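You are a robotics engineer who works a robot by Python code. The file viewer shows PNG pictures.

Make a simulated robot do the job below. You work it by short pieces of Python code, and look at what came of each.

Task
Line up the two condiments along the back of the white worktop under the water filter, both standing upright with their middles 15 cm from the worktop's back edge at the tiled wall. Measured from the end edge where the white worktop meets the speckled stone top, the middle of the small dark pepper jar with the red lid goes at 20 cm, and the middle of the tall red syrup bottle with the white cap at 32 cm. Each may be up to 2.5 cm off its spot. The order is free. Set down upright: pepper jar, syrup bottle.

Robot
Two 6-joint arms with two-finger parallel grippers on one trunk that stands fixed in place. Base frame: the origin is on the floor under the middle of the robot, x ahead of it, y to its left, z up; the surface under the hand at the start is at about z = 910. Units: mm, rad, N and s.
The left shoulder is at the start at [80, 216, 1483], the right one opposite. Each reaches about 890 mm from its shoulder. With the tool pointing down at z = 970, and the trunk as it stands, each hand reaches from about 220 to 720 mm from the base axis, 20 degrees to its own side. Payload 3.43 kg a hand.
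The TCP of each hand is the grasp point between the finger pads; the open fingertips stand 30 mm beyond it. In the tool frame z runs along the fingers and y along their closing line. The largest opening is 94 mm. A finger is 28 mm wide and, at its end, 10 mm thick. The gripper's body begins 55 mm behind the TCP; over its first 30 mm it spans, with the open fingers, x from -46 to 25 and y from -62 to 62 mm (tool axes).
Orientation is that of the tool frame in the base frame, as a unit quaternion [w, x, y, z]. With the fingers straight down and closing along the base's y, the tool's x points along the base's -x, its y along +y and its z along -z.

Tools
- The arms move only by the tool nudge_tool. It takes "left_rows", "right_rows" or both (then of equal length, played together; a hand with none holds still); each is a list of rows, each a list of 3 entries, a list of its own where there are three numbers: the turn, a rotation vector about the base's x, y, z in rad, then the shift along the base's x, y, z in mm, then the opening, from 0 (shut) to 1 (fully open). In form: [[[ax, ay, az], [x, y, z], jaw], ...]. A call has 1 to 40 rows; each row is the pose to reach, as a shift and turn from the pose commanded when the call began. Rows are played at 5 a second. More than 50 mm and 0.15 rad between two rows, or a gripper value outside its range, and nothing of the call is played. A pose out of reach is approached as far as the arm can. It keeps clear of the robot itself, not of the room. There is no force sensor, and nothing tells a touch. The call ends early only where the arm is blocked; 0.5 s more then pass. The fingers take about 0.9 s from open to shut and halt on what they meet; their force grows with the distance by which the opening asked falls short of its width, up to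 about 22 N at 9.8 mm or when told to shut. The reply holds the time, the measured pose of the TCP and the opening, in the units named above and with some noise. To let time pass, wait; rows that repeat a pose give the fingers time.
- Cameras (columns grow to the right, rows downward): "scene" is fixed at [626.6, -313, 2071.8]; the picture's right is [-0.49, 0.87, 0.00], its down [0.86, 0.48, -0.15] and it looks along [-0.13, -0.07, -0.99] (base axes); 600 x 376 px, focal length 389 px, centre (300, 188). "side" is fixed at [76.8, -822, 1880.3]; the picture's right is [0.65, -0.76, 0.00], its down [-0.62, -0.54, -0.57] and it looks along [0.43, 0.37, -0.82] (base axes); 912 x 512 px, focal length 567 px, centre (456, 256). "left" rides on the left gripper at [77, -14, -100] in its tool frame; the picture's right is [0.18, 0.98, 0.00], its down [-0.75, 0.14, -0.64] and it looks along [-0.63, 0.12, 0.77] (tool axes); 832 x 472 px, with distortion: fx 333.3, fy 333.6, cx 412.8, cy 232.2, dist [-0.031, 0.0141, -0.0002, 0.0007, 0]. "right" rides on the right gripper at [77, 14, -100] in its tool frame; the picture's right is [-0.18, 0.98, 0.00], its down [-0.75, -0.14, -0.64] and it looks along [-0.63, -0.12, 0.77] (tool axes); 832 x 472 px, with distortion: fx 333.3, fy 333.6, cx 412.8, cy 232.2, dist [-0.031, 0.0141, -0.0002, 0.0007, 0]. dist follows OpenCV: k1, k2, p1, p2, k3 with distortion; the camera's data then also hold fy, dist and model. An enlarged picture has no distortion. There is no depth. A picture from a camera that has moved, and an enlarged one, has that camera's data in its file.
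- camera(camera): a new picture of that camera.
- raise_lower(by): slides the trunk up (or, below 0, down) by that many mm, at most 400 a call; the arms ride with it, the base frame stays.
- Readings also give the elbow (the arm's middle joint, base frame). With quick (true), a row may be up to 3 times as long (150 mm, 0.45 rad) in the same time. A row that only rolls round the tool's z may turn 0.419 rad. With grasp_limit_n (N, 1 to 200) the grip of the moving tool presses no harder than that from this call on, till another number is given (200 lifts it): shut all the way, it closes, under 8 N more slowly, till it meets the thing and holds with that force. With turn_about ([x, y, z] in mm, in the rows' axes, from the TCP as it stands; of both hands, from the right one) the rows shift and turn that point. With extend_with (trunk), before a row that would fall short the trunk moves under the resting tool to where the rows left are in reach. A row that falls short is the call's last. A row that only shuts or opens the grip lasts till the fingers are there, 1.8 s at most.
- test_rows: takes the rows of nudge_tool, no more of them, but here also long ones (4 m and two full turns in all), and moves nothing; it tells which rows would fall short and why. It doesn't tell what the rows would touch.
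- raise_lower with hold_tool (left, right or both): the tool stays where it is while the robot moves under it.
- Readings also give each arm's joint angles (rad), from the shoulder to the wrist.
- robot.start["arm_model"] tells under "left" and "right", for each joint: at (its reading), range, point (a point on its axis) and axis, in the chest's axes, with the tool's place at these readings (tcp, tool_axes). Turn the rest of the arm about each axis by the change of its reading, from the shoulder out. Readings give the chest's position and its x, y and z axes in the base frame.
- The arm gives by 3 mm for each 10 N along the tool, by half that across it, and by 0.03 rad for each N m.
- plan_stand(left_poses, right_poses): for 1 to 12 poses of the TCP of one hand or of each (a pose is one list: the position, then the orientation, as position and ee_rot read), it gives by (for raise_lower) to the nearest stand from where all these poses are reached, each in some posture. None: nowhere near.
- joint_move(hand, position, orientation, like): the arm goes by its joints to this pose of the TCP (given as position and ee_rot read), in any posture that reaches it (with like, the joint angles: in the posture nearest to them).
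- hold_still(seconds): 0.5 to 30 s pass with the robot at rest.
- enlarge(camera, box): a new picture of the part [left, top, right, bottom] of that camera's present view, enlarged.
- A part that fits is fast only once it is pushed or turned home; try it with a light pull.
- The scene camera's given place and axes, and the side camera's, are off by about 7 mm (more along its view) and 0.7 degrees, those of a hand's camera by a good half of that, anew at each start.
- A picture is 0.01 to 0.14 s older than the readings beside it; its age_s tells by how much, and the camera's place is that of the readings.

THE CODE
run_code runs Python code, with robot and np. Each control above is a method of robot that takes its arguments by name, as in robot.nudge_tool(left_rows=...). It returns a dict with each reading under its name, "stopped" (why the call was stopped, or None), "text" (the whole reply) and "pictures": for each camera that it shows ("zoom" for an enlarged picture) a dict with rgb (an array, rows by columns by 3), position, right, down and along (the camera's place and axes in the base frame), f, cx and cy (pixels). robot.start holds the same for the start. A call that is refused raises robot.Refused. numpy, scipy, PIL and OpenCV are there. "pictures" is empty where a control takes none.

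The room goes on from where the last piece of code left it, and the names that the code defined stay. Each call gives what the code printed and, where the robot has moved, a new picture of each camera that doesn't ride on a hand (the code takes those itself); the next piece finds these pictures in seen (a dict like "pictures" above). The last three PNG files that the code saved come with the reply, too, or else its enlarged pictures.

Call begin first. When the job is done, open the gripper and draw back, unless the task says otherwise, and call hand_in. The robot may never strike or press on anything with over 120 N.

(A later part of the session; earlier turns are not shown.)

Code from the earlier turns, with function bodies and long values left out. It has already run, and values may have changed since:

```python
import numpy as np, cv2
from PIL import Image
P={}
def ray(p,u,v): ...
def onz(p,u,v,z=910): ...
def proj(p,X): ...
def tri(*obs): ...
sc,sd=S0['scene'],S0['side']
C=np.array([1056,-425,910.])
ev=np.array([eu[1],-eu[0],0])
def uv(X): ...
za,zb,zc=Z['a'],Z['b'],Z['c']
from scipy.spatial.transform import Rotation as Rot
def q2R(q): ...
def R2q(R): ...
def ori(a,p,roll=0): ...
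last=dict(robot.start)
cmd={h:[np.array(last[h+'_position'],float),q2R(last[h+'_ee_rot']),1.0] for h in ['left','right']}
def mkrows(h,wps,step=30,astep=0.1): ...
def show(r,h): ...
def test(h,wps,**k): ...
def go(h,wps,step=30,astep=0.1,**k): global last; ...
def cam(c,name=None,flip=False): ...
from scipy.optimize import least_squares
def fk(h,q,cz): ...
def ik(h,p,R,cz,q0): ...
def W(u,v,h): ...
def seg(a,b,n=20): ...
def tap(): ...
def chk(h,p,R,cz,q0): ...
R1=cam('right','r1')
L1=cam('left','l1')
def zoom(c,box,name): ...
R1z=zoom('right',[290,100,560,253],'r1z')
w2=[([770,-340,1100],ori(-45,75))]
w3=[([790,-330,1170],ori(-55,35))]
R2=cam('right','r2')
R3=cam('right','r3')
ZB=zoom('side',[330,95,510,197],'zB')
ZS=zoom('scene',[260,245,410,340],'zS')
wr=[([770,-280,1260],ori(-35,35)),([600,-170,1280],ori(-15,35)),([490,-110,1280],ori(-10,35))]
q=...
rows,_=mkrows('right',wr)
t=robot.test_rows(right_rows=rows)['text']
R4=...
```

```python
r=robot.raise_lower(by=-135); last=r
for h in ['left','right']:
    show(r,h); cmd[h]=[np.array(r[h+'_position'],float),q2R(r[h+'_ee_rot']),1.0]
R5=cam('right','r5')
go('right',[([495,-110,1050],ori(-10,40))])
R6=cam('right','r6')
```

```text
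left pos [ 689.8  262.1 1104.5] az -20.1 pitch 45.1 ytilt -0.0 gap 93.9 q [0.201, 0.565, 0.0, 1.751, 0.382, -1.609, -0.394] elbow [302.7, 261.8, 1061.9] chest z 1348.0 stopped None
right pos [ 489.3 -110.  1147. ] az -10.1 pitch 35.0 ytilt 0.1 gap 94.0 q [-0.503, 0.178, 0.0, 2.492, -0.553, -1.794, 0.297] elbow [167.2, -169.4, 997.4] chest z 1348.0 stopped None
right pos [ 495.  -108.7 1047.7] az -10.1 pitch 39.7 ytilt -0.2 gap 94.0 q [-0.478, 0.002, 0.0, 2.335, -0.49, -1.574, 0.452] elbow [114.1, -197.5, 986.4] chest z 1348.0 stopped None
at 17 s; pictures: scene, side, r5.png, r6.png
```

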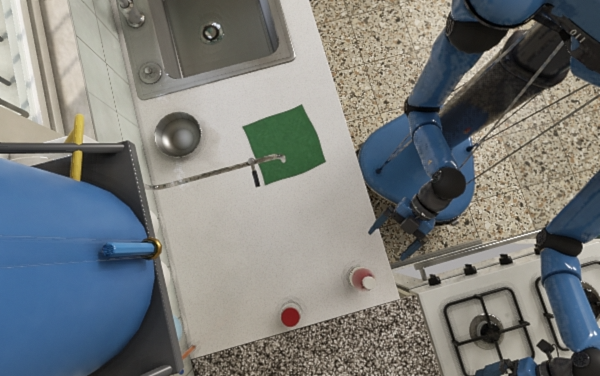

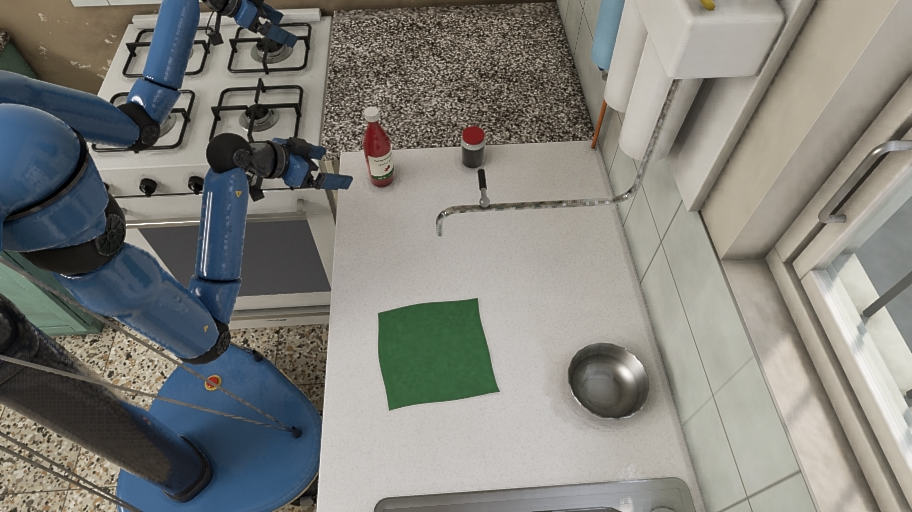

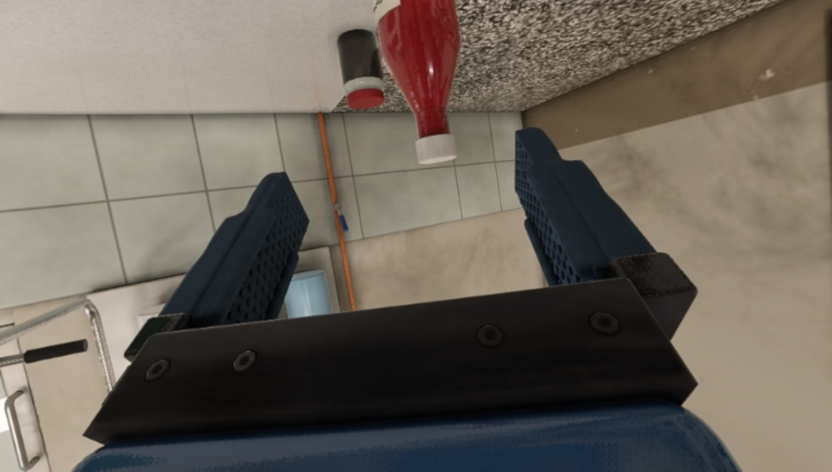

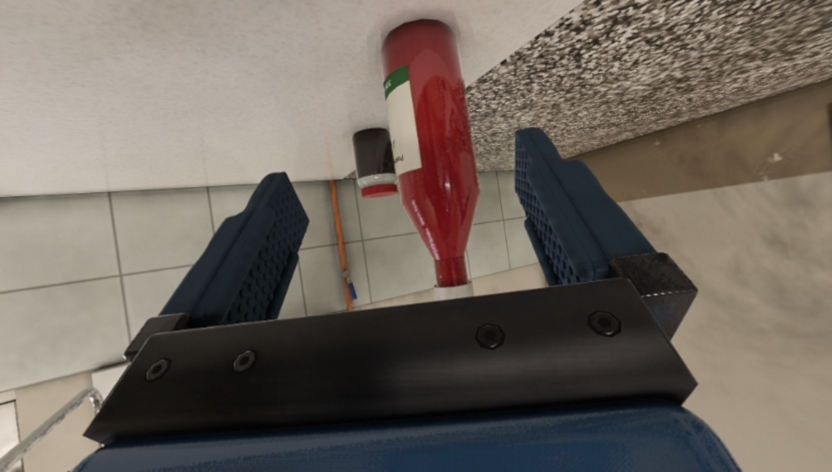

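```python
R0,L0=P['right'],P['left']
obs={
'cap':[('R',R5,436.5,160.5),('L',L0,143,82),('D',ZB,213,81),('S',zb,451,233)],
'lid':[('R',R0,408.5,213),('L',L0,149,211),('D',ZB,725,192),('S',zb,331,286),('R',R5,366,99),('R',R1,494,15)],
'corner':[('R',R1z,669,246),('D',za,764,171),('S',zb,180,350),('L',L1,150,54),('R',R4,323,50),('R',R5,332,111)],
'g1':[('R',R0,167,254),('R',R3,321,0),('R',R1z,187,324),('R',R2,351,236),('R',R4,178,39),('R',R5,191,114),('R',R6,208,186)],
'g2':[('R',R1z,445,284),('R',R2,457,219),('R',R4,262,46),('R',R5,274,113)],
'g0':[('R',R0,45,209),('R',R3,222,36),('R',R4,69,30),('R',R5,89,115),('R',R6,110,192)],
'front':[('D',ZB,58,288),('S',ZS,557,211),('L',L0,430,42)],
'cloth':[('R',R1,75,37),('D',sd,478,298),('S',sc,266,185)],
'handle':[('D',za,431,256),('S',zb,281,85),('R',R4,50,198),('R',R5,86,346)],
}
flat=['corner','g1','g2','g0','front','cloth']
def adj(p,x):
    M=np.c_[p['right'],p['down'],p['along']]; q=dict(p)
    M2=M@Rot.from_rotvec(x[3:]).as_matrix()
    q['position']=p['position']+M@x[:3]; q['right'],q['down'],q['along']=M2.T
    return q
def bundle():
    global CX,PT,Z0
    names=list(obs); X0=[tri(*[(p,u,v) for _,p,u,v in obs[n]])[0] for n in names]
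    def f(x):
        cx=dict(zip('RLDS',x[:24].reshape(4,6))); X=x[25:].reshape(-1,3); res=[]
        for k in 'RLDS':
            s=0.55 if k in 'RL' else 1
            res+=list(cx[k][:3]/(5*s))+list(cx[k][3:]/(np.radians(.5)*s))
        res.append((x[24]-910)/4)
        for n,Xi in zip(names,X):
            for k,p,u,v in obs[n]:
                sg=1.2*max(1,p['f']/ (700 if k in 'DS' else 400))
                res+=list((proj(adj(p,cx[k]),Xi)-[u,v])/sg)
            if n in flat: res.append((Xi[2]-x[24])/1.0)
        return np.array(res)
    s=least_squares(f,np.r_[np.zeros(24),910,np.ravel(X0)],loss='soft_l1',x_scale=np.r_[[1,1,1,.002,.002,.002]*4,np.ones(1+3*len(names))])
    CX=dict(zip('RLDS',s.x[:24].reshape(4,6))); PT=dict(zip(names,s.x[25:].reshape(-1,3))); Z0=s.x[24]
    print('z0',Z0,'rms',np.sqrt(np.mean(s.fun**2)))
    for k in CX: print(k,CX[k][:3].round(1),np.degrees(CX[k][3:]).round(2))
    for n in names: print(n,PT[n].round(1),uv(PT[n]),[np.round(np.linalg.norm(proj(adj(p,CX[k]),PT[n])-[u,v]),1) for k,p,u,v in obs[n]])
bundle()
def side_pt(p,u,v,ax):
    o,d=ray(p,u,v); t=((ax[:2]-o[:2])@d[:2])/(d[:2]@d[:2]); X=o+t*d
    n=np.array([-d[1],d[0]])/np.linalg.norm(d[:2]); return round(float((X[:2]-ax[:2])@n),1),round(float(X[2]),1)
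a6=adj(R6,CX['R'])
print([side_pt(a6,u,v,PT['cap']) for u,v in [(382,50),(455,38),(397,185),(479,182),(386,100),(468,105),(437,262),(466,260)]])
print([side_pt(a6,u,v,PT['lid']) for u,v in [(353,137),(358,178),(362,194),(396,190)]])
a5=adj(R5,CX['R']);print([side_pt(a5,u,v,PT['lid']) for u,v in [(337,42),(376,40),(343,84),(383,82)]])
```

```text
z0 912.768424072115 rms 0.6439195952655219
R [4.6 0.6 4.1] [-0.41  0.03  0.05]
L [ 1.   6.3 -0. ] [-0.1   0.17 -0.17]
D [ 1.6  5.1 -0.3] [-0.08 -0.26 -0.38]
S [4.4 5.7 2.1] [-0.21 -0.22 -0.06]
cap [ 626.8 -120.2 1109.7] [ 97. 517. 200.] [np.float64(0.6), np.float64(0.4), np.float64(1.9), np.float64(1.1)]
lid [ 808.7 -238.7  990.1] [ 49. 306.  80.] [np.float64(0.9), np.float64(0.7), np.float64(7.6), np.float64(0.6), np.float64(0.8), np.float64(0.9)]
corner [1059.5 -421.4  912.2] [-5.  0.  2.] [np.float64(1.4), np.float64(4.4), np.float64(0.4), np.float64(0.7), np.float64(1.2), np.float64(2.0)]
g1 [ 872.5 -613.1  912.8] [263.  -8.   3.] [np.float64(0.7), np.float64(0.8), np.float64(2.0), np.float64(0.0), np.float64(1.1), np.float64(1.4), np.float64(0.6)]
g2 [ 974.3 -508.1  912.6] [117.  -3.   3.] [np.float64(2.0), np.float64(0.8), np.float64(0.7), np.float64(0.9)]
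g0 [ 769.  -716.2  913.3] [409. -10.   3.] [np.float64(1.2), np.float64(2.0), np.float64(0.5), np.float64(1.2), np.float64(1.1)]
front [622.2  13.  912.7] [  8. 616.   3.] [np.float64(3.4), np.float64(2.8), np.float64(0.5)]
cloth [ 527.4 -489.1  913.1] [425. 321.   3.] [np.float64(0.5), np.float64(0.5), np.float64(0.9)]
handle [ 564.2 -452.9 1222.1] [373. 321. 312.] [np.float64(1.8), np.float64(1.0), np.float64(0.1), np.float64(0.3)]
[(-27.7, 914.5), (28.0, 916.1), (-30.6, 1017.7), (30.4, 1024.7), (-29.9, 952.9), (30.4, 967.3), (-8.7, 1079.3), (13.0, 1080.6)]
[(-26.8, 914.4), (-27.8, 971.2), (-25.4, 993.6), (21.7, 994.2)]
[(-26.9, 910.6), (25.2, 913.8), (-27.9, 966.0), (26.0, 970.0)]
at 17 s; pictures: none, as the robot has not moved
```

```python
C=np.array([1059.5,-421.4,912.]); eu=np.array([-0.705,-0.709,0]); eu/=np.linalg.norm(eu); ev=np.array([eu[1],-eu[0],0])
def tap(): return np.vstack([seg(W(440,100,295),W(440,380,295)),seg(W(440,390,295),W(440,391,225)),seg(W(440,321,308),W(376,321,312)),seg(W(440,90,295),W(440,90,600))])
B=np.array([626.8,-120.2,998]); da=np.array([np.cos(np.radians(-10)),np.sin(np.radians(-10)),0])
q=last['right_joint angles']
for w in [(B-100*da,ori(-10,25)),(B,ori(-10,25)),(B+[0,0,40],ori(-10,25)),(W(230,420,125),ori(-30,25)),(W(280,280,125),ori(-50,25)),(W(320,150,125),ori(-58,25)),(W(320,150,86),ori(-58,25))]: q=chk('right',w[0],w[1],1348,q)
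go('right',[(B-110*da+[0,0,15],ori(-10,25)),(B-75*da,ori(-10,25))])
R7=cam('right','r7')
zz=zoom('side',[220,90,460,225],'zs')
```

```text
[ 528. -103.  998.] err 0.0 q [-0.5  -0.11  2.11 -0.69 -1.09  0.69] elb [  80. -217.  984.] wr [ 345.  -71. 1085.] [255. 754. 173.] tap d 382
[ 627. -120.  998.] err 0.0 q [-0.34  0.12  1.86 -0.57 -0.98  0.57] elb [ 155. -190.  992.] wr [ 444.  -88. 1085.] [198. 672. 173.] tap d 368
[ 627. -120. 1038.] err 0.0 q [-0.34  0.15  1.95 -0.53 -1.09  0.5 ] elb [ 168. -185.  996.] wr [ 444.  -88. 1125.] [198. 672. 213.] tap d 363
[ 600. -288. 1037.] err 0.0 q [-0.06  0.08  2.03 -0.58 -1.13  0.55] elb [ 149. -212.  990.] wr [ 439. -195. 1124.] [278. 600. 212.] tap d 225
[ 664. -423. 1037.] err 0.0 q [ 0.14  0.37  1.64 -0.74 -1.13  0.74] elb [ 244. -238. 1023.] wr [ 544. -280. 1124.] [263. 465. 212.] tap d 177
[ 728. -543. 1037.] err 0.0 q [ 0.3   0.68  1.12 -0.81 -0.96  0.89] elb [ 325. -291. 1089.] wr [ 629. -385. 1124.] [278. 331. 212.] tap d 123
[ 728. -543.  998.] err 0.0 q [ 0.3   0.67  1.01 -0.88 -0.88  1.  ] elb [ 324. -291. 1087.] wr [ 629. -385. 1085.] [278. 331. 173.] tap d 133
right pos [ 553.4 -108.2  996.8] az -10.0 pitch 25.2 ytilt -0.2 gap 94.0 q [-0.449, -0.052, 0.0, 2.058, -0.648, -1.061, 0.648] elbow [97.3, -205.2, 983.8] chest z 1348.0 stopped None
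at 18 s; pictures: scene, side, r7.png, zs.png
```

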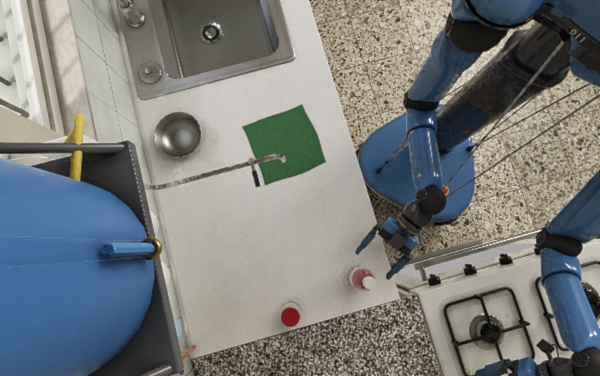

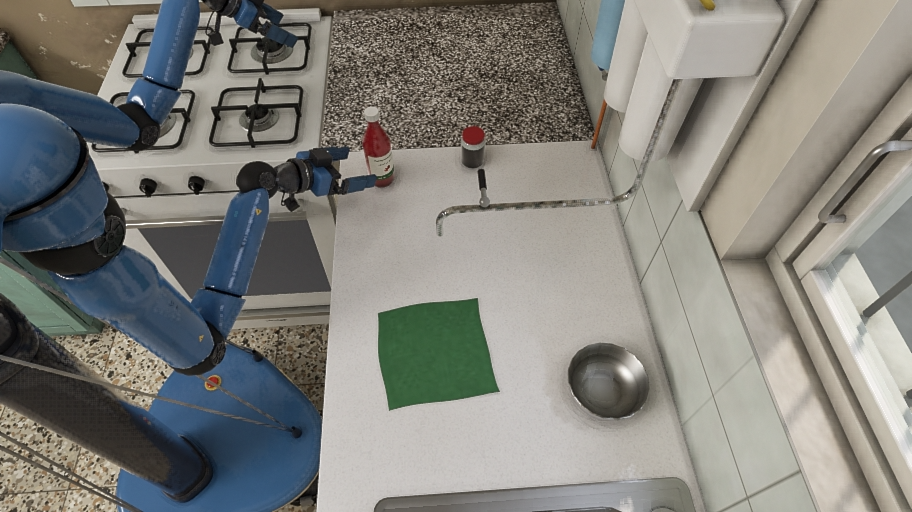

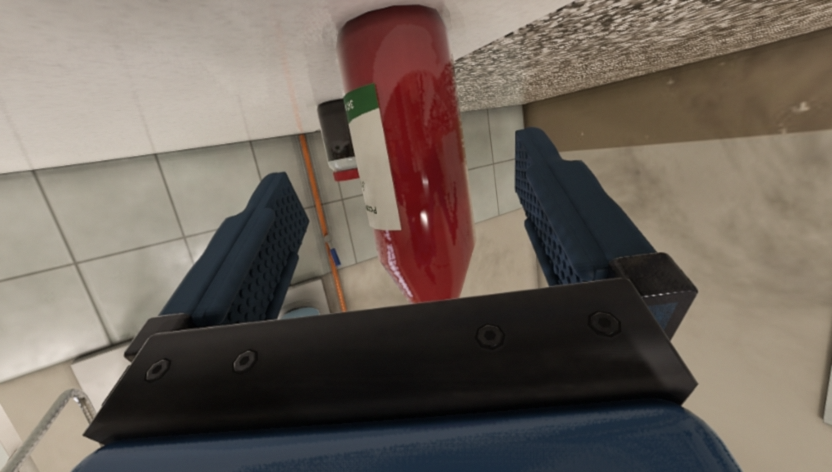

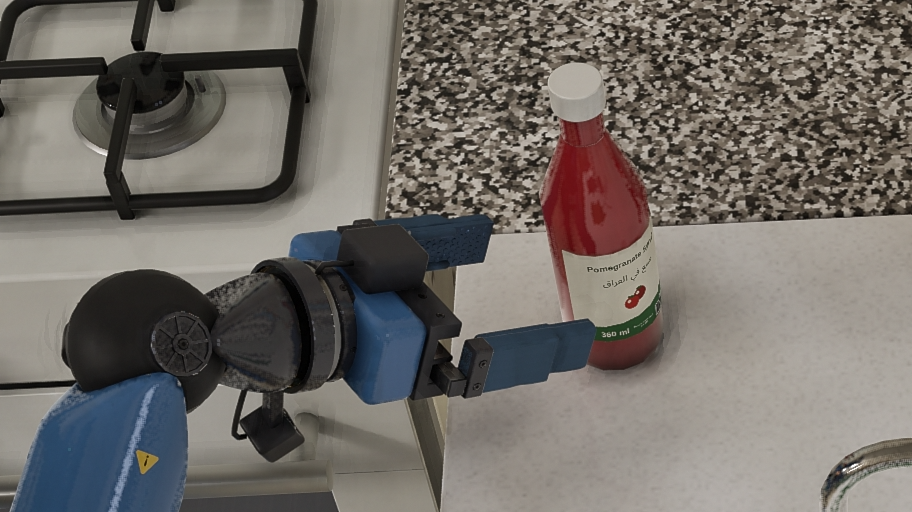

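```python
a7=adj(R7,CX['R'])
print([side_pt(a7,u,v,B) for u,v in [(337,40),(445,25),(344,100),(457,100),(378,250),(474,240)]], onz(a7,400,5,912))
go('right',[(B,ori(-10,25))],step=15)
R8=cam('right','r8')
zz=zoom('side',[260,90,460,205],'zs'); zt=zoom('scene',[300,220,440,310],'zt')
```

```text
[(-28.5, 913.3), (27.8, 915.7), (-31.2, 942.5), (28.9, 952.5), (-29.4, 1027.6), (28.4, 1031.2)] [ 600.189 -107.322  912.   ]
right pos [ 627.5 -121.2  995.7] az -10.0 pitch 25.3 ytilt -0.2 gap 94.0 q [-0.332, 0.119, 0.0, 1.857, -0.557, -0.977, 0.565] elbow [152.3, -190.9, 990.6] chest z 1348.0 stopped None
at 20 s; pictures: scene, side, r8.png, zs.png, zt.png
```

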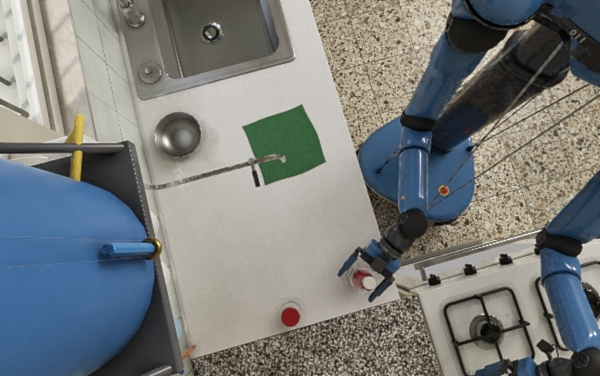

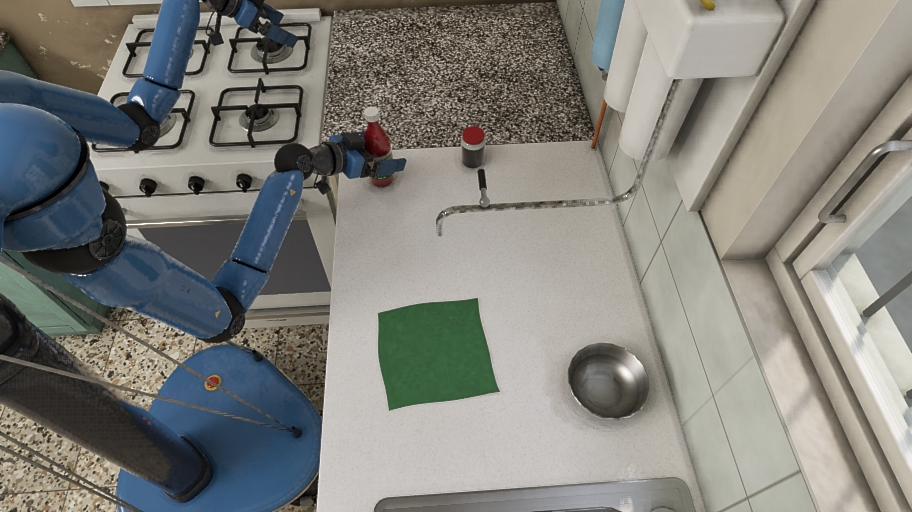

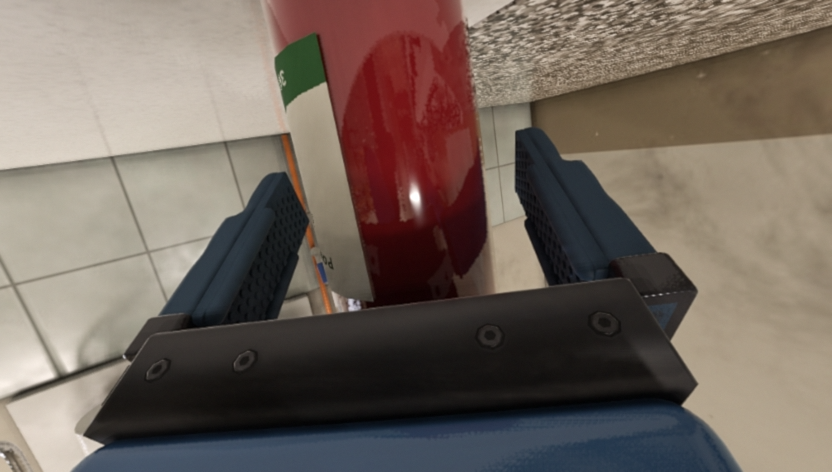

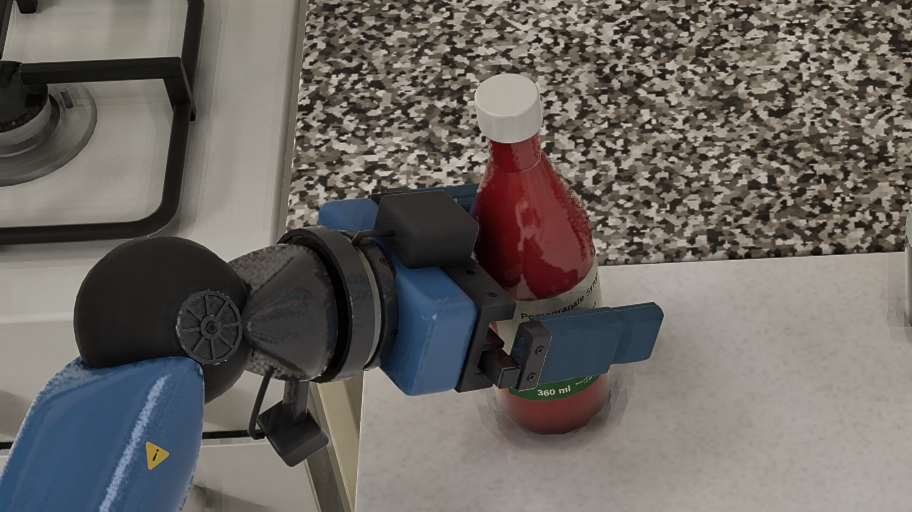

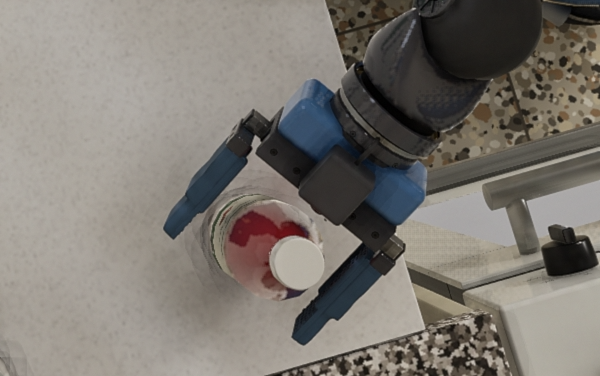

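```python
go('right',[(B,None,0.85),(B,None,0.75),(B,None,0.68),(B,None,0.64),(B,None,0.6),(B,None,0.5),(B,None,0.0),(B,None,0.0)])
Bg=np.array(last['right_position'])
R9=cam('right')
if last['right_finger_gap']>45:
    go('right',[(B+[0,0,40],None)],step=10)
R10=cam('right','r10')
zz=zoom('side',[260,80,460,205],'zs')
```

```text
right pos [ 626.1 -121.8  995. ] az -10.0 pitch 25.3 ytilt -0.1 gap 64.3 q [-0.333, 0.115, 0.0, 1.861, -0.559, -0.979, 0.567] elbow [153.2, -190.9, 989.4] chest z 1347.3 stopped None
right pos [ 625.4 -122.6 1038.7] az -9.9 pitch 25.4 ytilt 0.0 gap 64.3 q [-0.335, 0.154, 0.0, 1.95, -0.52, -1.087, 0.494] elbow [165.3, -184.4, 993.9] chest z 1347.3 stopped None
at 25 s; pictures: scene, side, r10.png, zs.png
```

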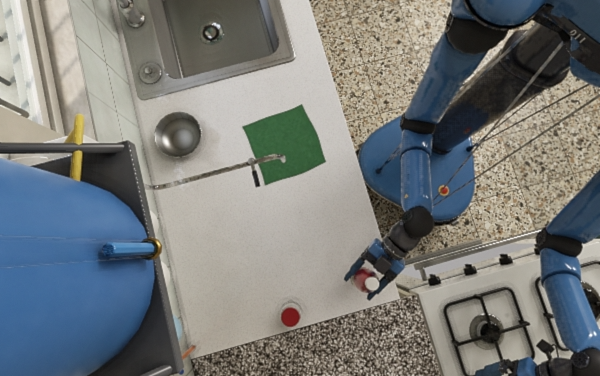

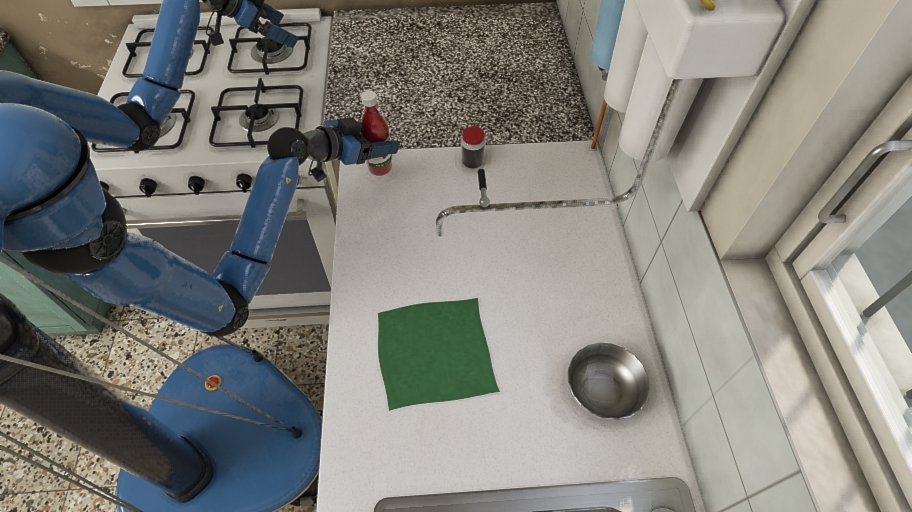

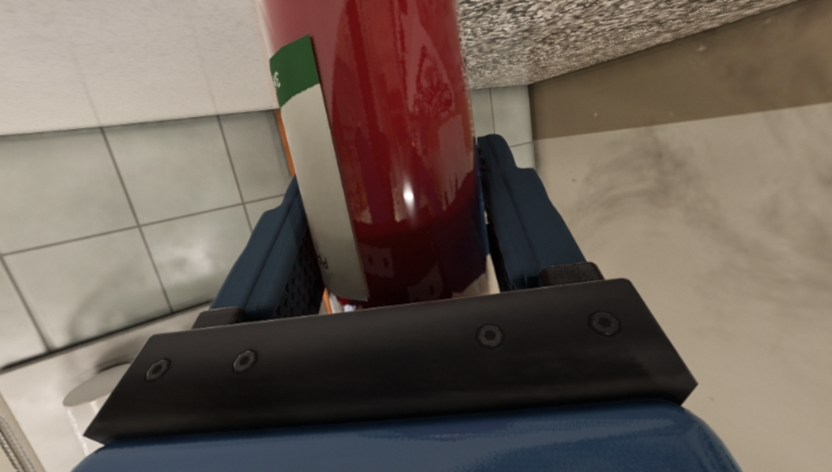

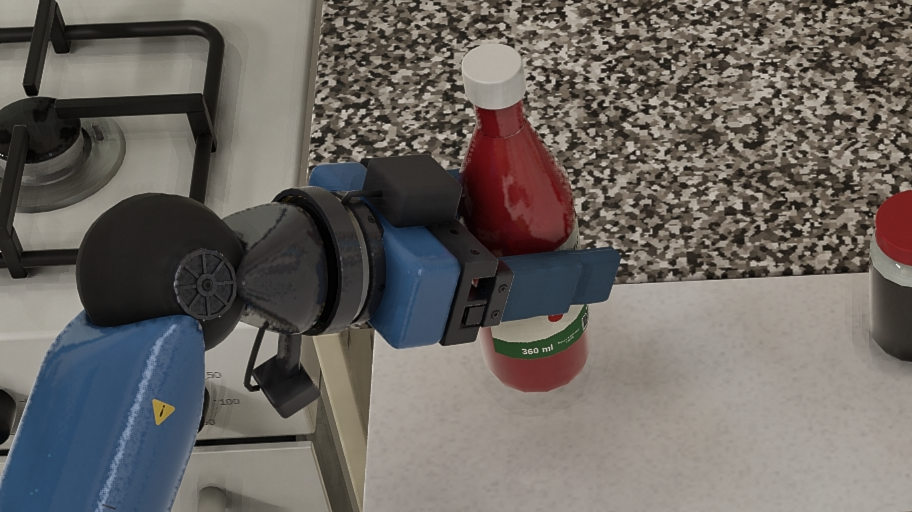

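```python
hz=B[2]-912
wr=[(W(200,430,hz+40),ori(-30,25)),(W(260,290,hz+40),ori(-50,25)),(W(320,150,hz+30),ori(-60,25))]
q=last['right_joint angles']
for w in wr: q=chk('right',w[0],w[1],1348,q)
rows,_=mkrows('right',wr,18,0.06); t=robot.test_rows(right_rows=rows)['text']; print(len(rows),t)
if 'every row is in reach' in t:
    go('right',wr,step=18,astep=0.06)
    R11=cam('right','r11')
    zz=zoom('side',[400,110,680,310],'zs'); zt=zoom('scene',[130,150,400,370],'zt')
```

```text
[ 614. -260. 1038.] err 0.0 q [-0.13  0.13  1.98 -0.65 -1.16  0.61] elb [ 164. -205.  994.] wr [ 453. -167. 1125.] [248. 610. 213.] tap d 255
[ 671. -401. 1038.] err 0.0 q [ 0.09  0.38  1.62 -0.77 -1.15  0.78] elb [ 249. -231. 1025.] wr [ 551. -259. 1125.] [243. 475. 213.] tap d 196
[ 728. -543. 1028.] err 0.0 q [ 0.29  0.69  1.07 -0.86 -0.97  0.96] elb [ 329. -290. 1092.] wr [ 635. -382. 1115.] [271. 329. 203.] tap d 128
26 every row is in reach
right pos [ 726.4 -544.2 1027.4] az -59.8 pitch 25.1 ytilt -0.1 gap 64.3 q [0.295, 0.688, 0.0, 1.072, -0.853, -0.963, 0.953] elbow [326.8, -292.3, 1090.8] chest z 1347.3 stopped None
at 30 s; pictures: scene, side, r11.png, zs.png, zt.png
```

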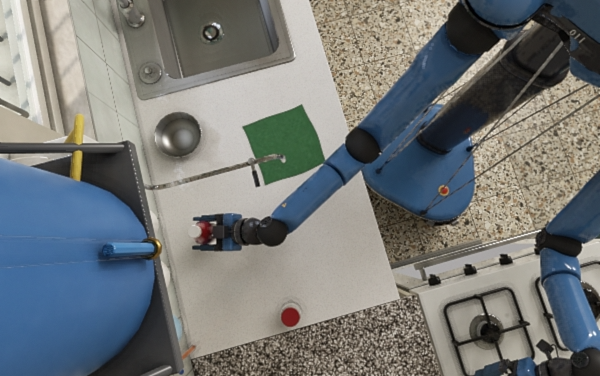

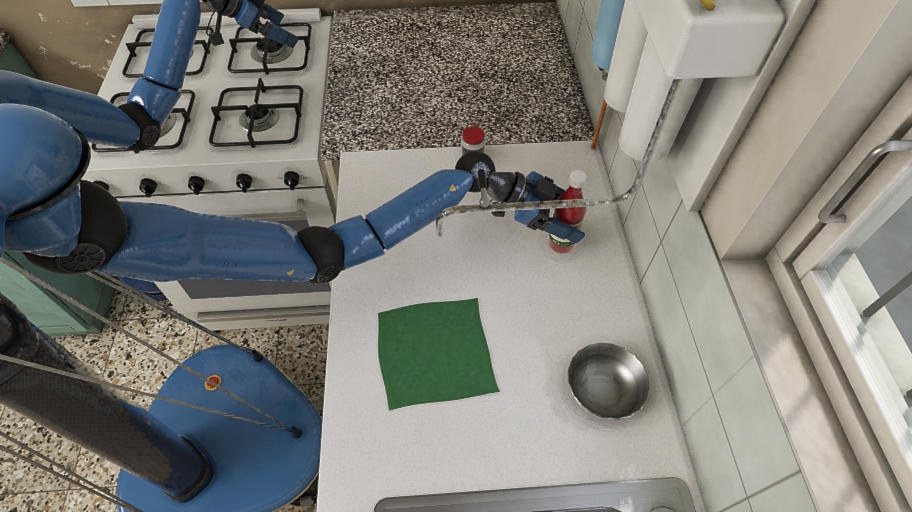

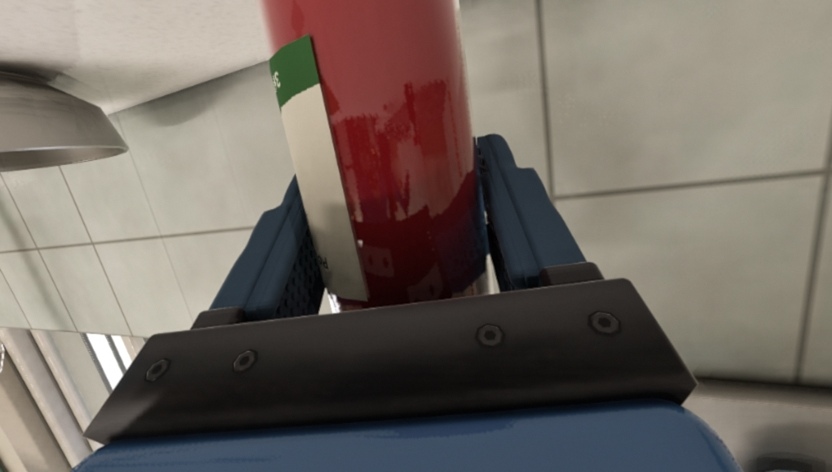

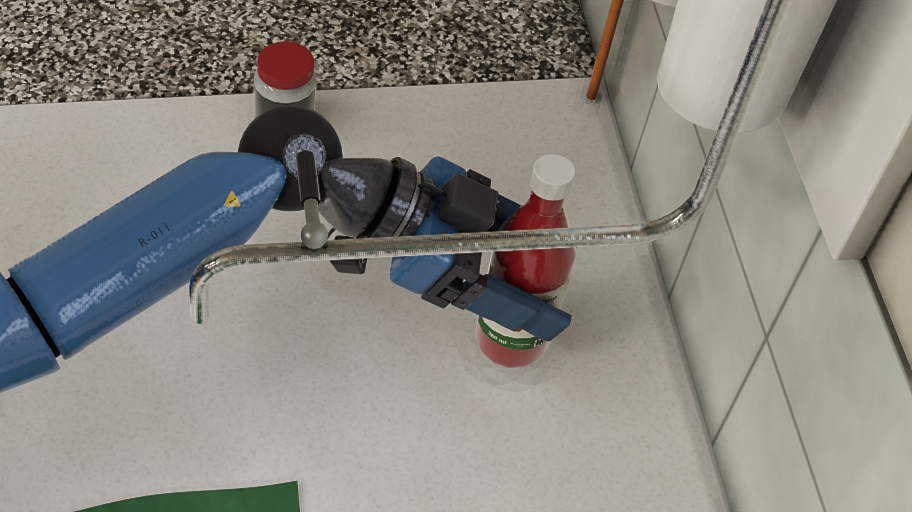

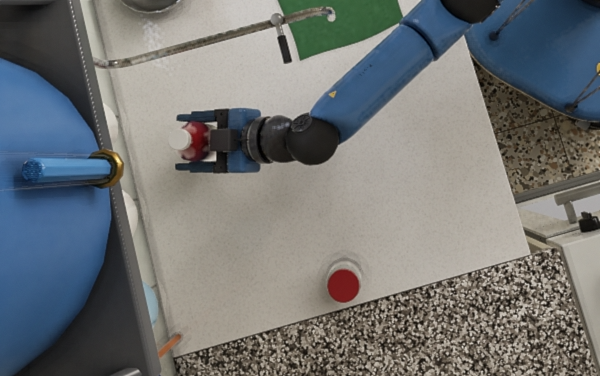

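```python
X,e=tri((adj(zz,CX['D']),553,168),(adj(zt,CX['S']),179,139)); print(X,e,uv(X))
Tb=W(319,150,0); 
go('right',[([Tb[0],Tb[1],1003],None)],step=8)
go('right',[([Tb[0],Tb[1],995.0],None)],step=2.5)
R12=cam('right','r12')
zz=zoom('side',[490,150,650,280],'zs')
```

```text
[ 725.195 -542.644 1142.626] [1.1, 1.1] [322. 152. 231.]
right pos [ 727.6 -543.9 1001.6] az -59.8 pitch 25.1 ytilt -0.1 gap 64.3 q [0.293, 0.688, 0.0, 0.993, -0.899, -0.915, 1.03] elbow [329.3, -290.2, 1091.6] chest z 1347.8 stopped None
right pos [ 726.9 -542.1  995.4] az -59.9 pitch 24.9 ytilt -0.1 gap 64.3 q [0.291, 0.688, 0.0, 0.97, -0.913, -0.902, 1.054] elbow [327.8, -290.2, 1087.5] chest z 1348.1 stopped None
at 33 s; pictures: scene, side, r12.png, zs.png
```

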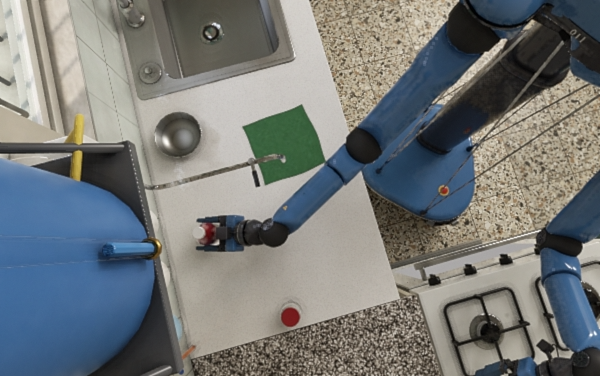

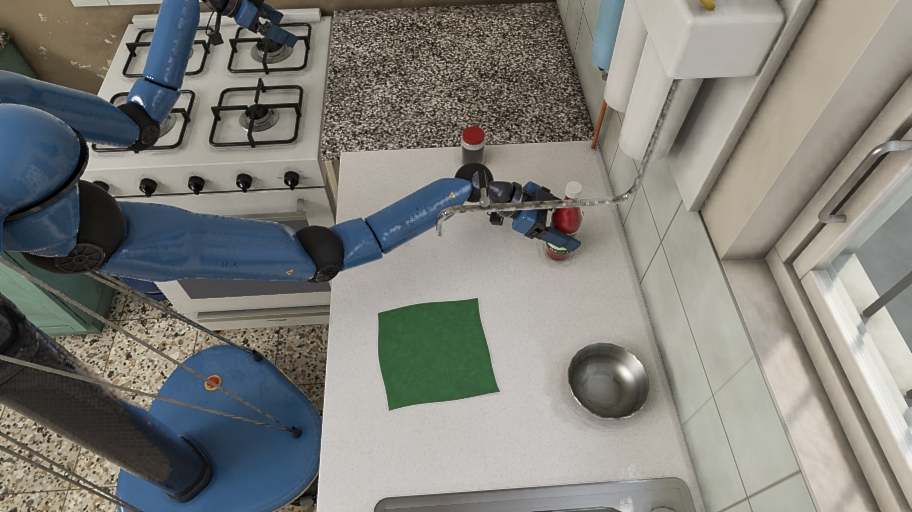

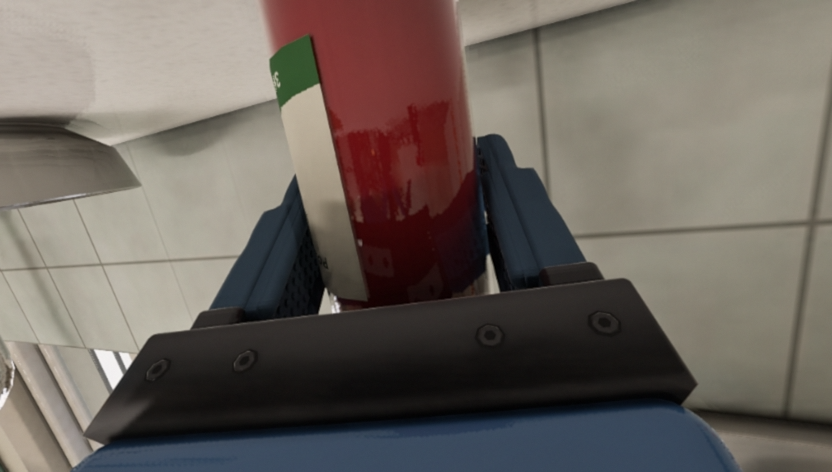

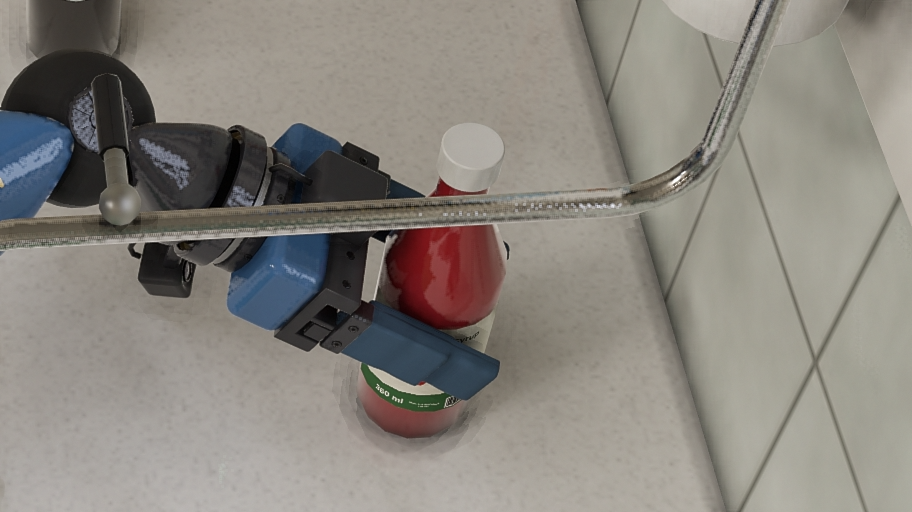

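```python
pb=np.array([Tb[0],Tb[1],994.0])
go('right',[(pb,None),(pb,None)])
go('right',[(pb,None,0.55),(pb,None,0.62),(pb,None,0.68),(pb,None,0.74),(pb,None,0.85),(pb,None,1.0),(pb,None,1.0),(pb,None,1.0)])
d60=np.array([np.cos(np.radians(-60)),np.sin(np.radians(-60)),0])
if last['right_finger_gap']>88:
    go('right',[(pb-60*d60+[0,0,8],None),(pb-120*d60+[0,0,30],ori(-55,30))],step=15)
R13=cam('right','r13')
zz=zoom('side',[400,110,680,310],'zs'); zt=zoom('scene',[130,150,400,370],'zt')
```

```text
right pos [ 726.9 -542.1  995.3] az -59.9 pitch 25.0 ytilt -0.1 gap 64.3 q [0.291, 0.689, 0.0, 0.969, -0.911, -0.901, 1.054] elbow [327.8, -290.2, 1087.5] chest z 1348.0 stopped None
right pos [ 726.5 -541.9  993.5] az -59.6 pitch 25.0 ytilt -0.1 gap 94.1 q [0.291, 0.688, 0.0, 0.965, -0.92, -0.895, 1.061] elbow [330.4, -290.1, 1090.2] chest z 1348.0 stopped None
right pos [ 666.2 -437.4 1023.4] az -55.1 pitch 30.1 ytilt -0.4 gap 94.1 q [0.157, 0.429, 0.0, 1.55, -0.73, -1.213, 0.778] elbow [263.9, -245.3, 1033.2] chest z 1348.0 stopped None
at 38 s; pictures: scene, side, r13.png, zs.png, zt.png
```

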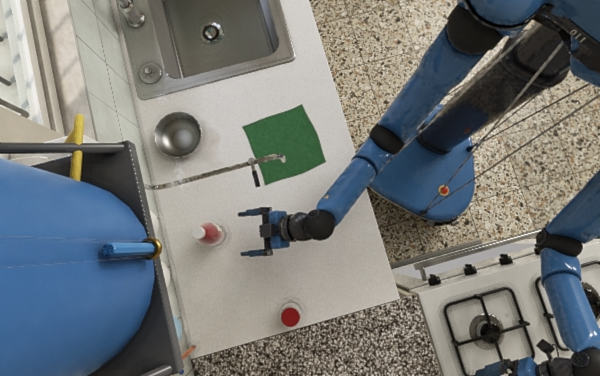

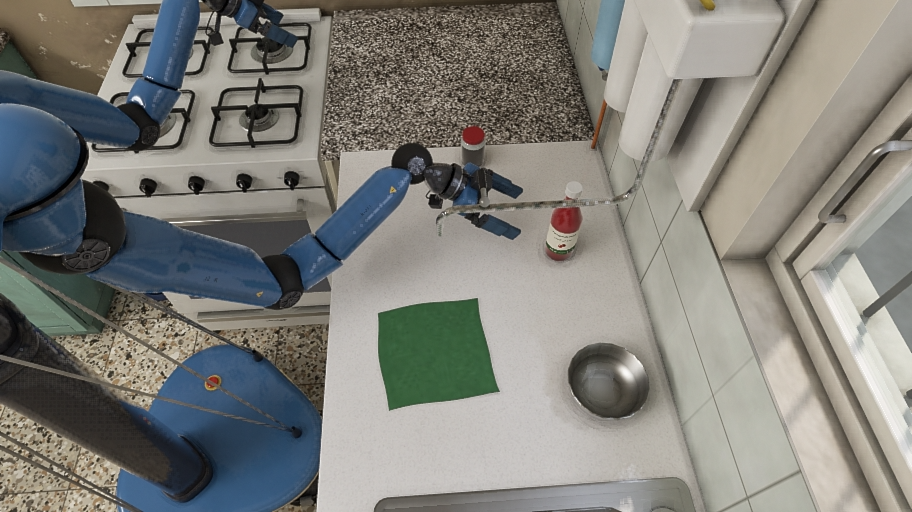

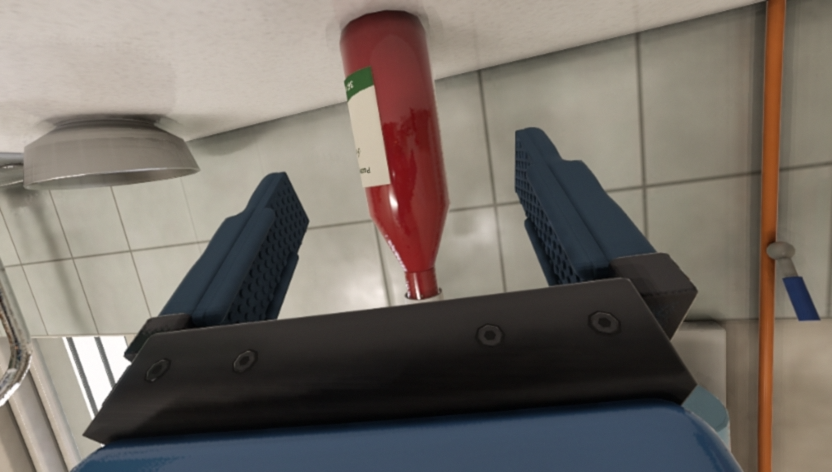

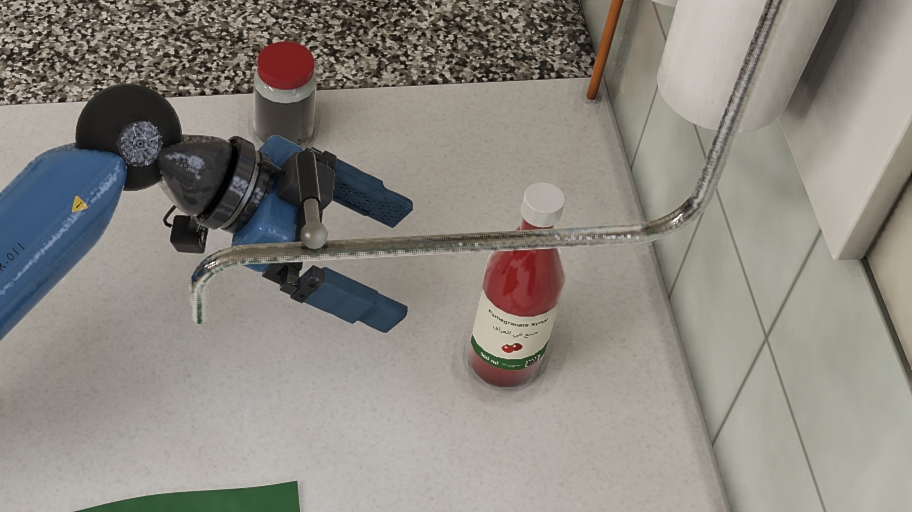

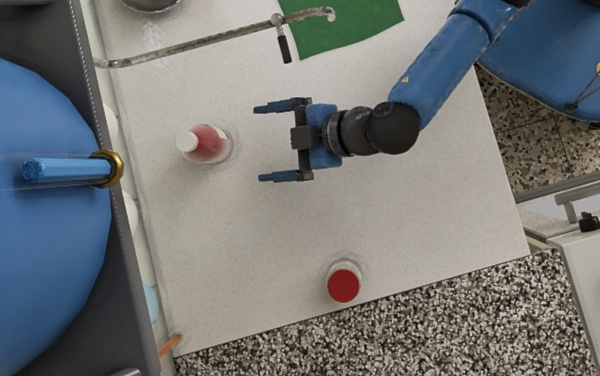

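```python
X,e=tri((adj(zz,CX['D']),543.5,197),(adj(zt,CX['S']),186,141)); print('cap',X,e,uv(X))
J=np.array([808.7,-238.7,959.])
q=last['right_joint angles']
pre=J-110*da+[0,0,45]
for w in [(pre,ori(-10,45)),(J,ori(-10,45)),(J+[0,0,35],ori(-10,45)),(W(200,150,80),ori(-40,45)),(W(200,150,45),ori(-40,45))]: q=chk('right',w[0],w[1],1290,q)
go('right',[([650,-330,1060],ori(-35,38)),(pre+[0,0,58],ori(-10,45))],step=25)
r=robot.raise_lower(by=-58); last=r
for h in ['left','right']:
    show(r,h); cmd[h]=[np.array(r[h+'_position'],float),q2R(r[h+'_ee_rot']),1.0]
R14=cam('right','r14')
```

```text
cap [ 726.106 -540.668 1110.717] [0.9, 0.9] [320. 152. 199.]
[ 700. -220. 1004.] err 0.0 q [-0.04  0.48  1.73 -0.16 -1.45  0.18] elb [ 282. -207.  987.] wr [ 558. -194. 1149.] [193. 516. 237.] tap d 264
[ 809. -239.  959.] err 0.0 q [-0.    0.73  1.13 -0.14 -1.1   0.19] elb [ 352. -215. 1046.] wr [ 666. -213. 1104.] [130. 426. 192.] tap d 259
[ 809. -239.  994.] err 0.0 q [-0.    0.76  1.2  -0.14 -1.18  0.18] elb [ 358. -215. 1054.] wr [ 666. -213. 1139.] [130. 426. 227.] tap d 254
[ 812. -457.  992.] err 0.0 q [ 0.23  0.96  0.8  -0.37 -1.06  0.53] elb [ 391. -290. 1114.] wr [ 701. -364. 1137.] [212. 294. 225.] tap d 149
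[ 812. -457.  957.] err 0.0 q [ 0.23  0.96  0.69 -0.4  -0.96  0.57] elb [ 390. -290. 1113.] wr [ 701. -364. 1102.] [212. 294. 190.] tap d 153
right pos [ 697.3 -221.2 1060.7] az -9.8 pitch 44.9 ytilt -0.3 gap 94.1 q [-0.044, 0.478, 0.0, 1.744, -0.154, -1.449, 0.169] elbow [279.5, -209.1, 1042.5] chest z 1348.0 stopped None
left pos [ 690.3  261.5 1047.9] az -20.1 pitch 45.1 ytilt -0.0 gap 93.9 q [0.201, 0.565, 0.0, 1.752, 0.382, -1.609, -0.393] elbow [301.9, 258.3, 1006.2] chest z 1290.0 stopped None
right pos [ 697.7 -222.1 1004.4] az -9.8 pitch 44.9 ytilt -0.2 gap 94.1 q [-0.042, 0.48, 0.0, 1.742, -0.154, -1.447, 0.169] elbow [280.9, -207.4, 986.9] chest z 1290.0 stopped None
at 43 s; pictures: scene, side, r14.png
```

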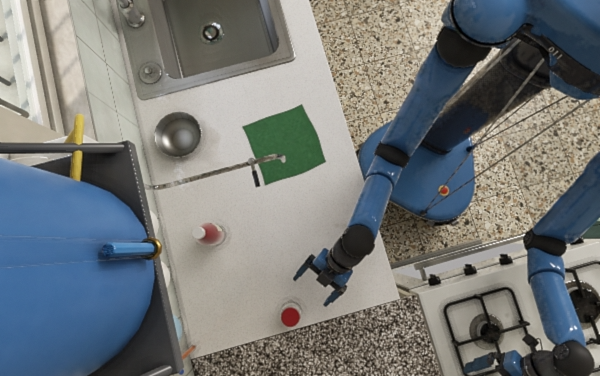

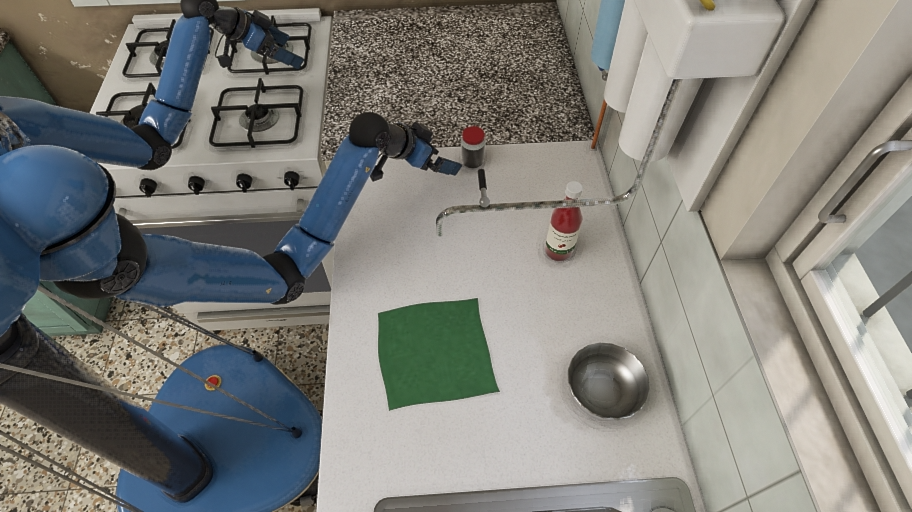

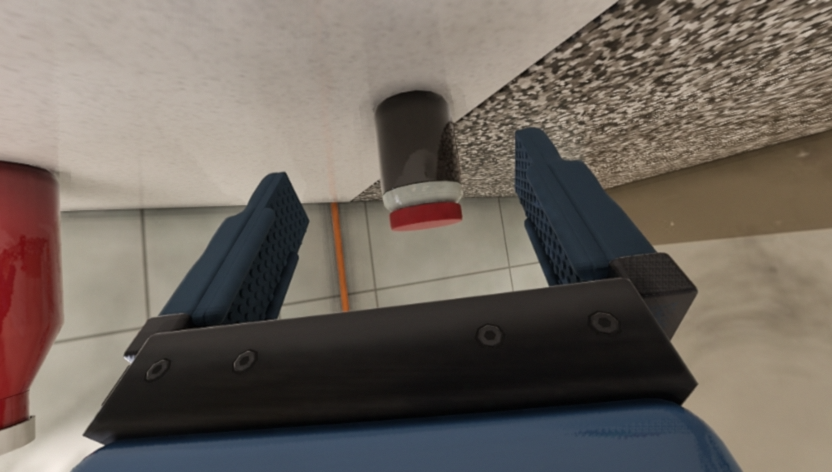

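```python
a14=adj(R14,CX['R'])
print([side_pt(a14,u,v,J) for u,v in [(375,110),(448,102),(383,197),(462,192),(390,227),(462,218)]], onz(a14,412,90,912))
cmd['right'][1]=q2R(last['right_ee_rot'])
go('right',[(J-55*da+[0,0,18],ori(-10,45)),(J,ori(-10,45))],step=13)
R15=cam('right','r15')
zz=zoom('side',[380,90,540,200],'zs'); zt=zoom('scene',[230,250,370,350],'zt')
```

```text
[(-26.4, 910.4), (26.3, 912.5), (-28.2, 974.0), (27.0, 978.0), (-25.9, 995.5), (24.5, 995.8)] [ 783.56  -230.652  912.   ]
right pos [ 809.8 -236.4  959.1] az -10.1 pitch 45.2 ytilt 0.1 gap 94.1 q [-0.007, 0.742, 0.0, 1.124, -0.145, -1.098, 0.199] elbow [348.9, -212.4, 1043.8] chest z 1290.0 stopped None
at 45 s; pictures: scene, side, r15.png, zs.png, zt.png
```

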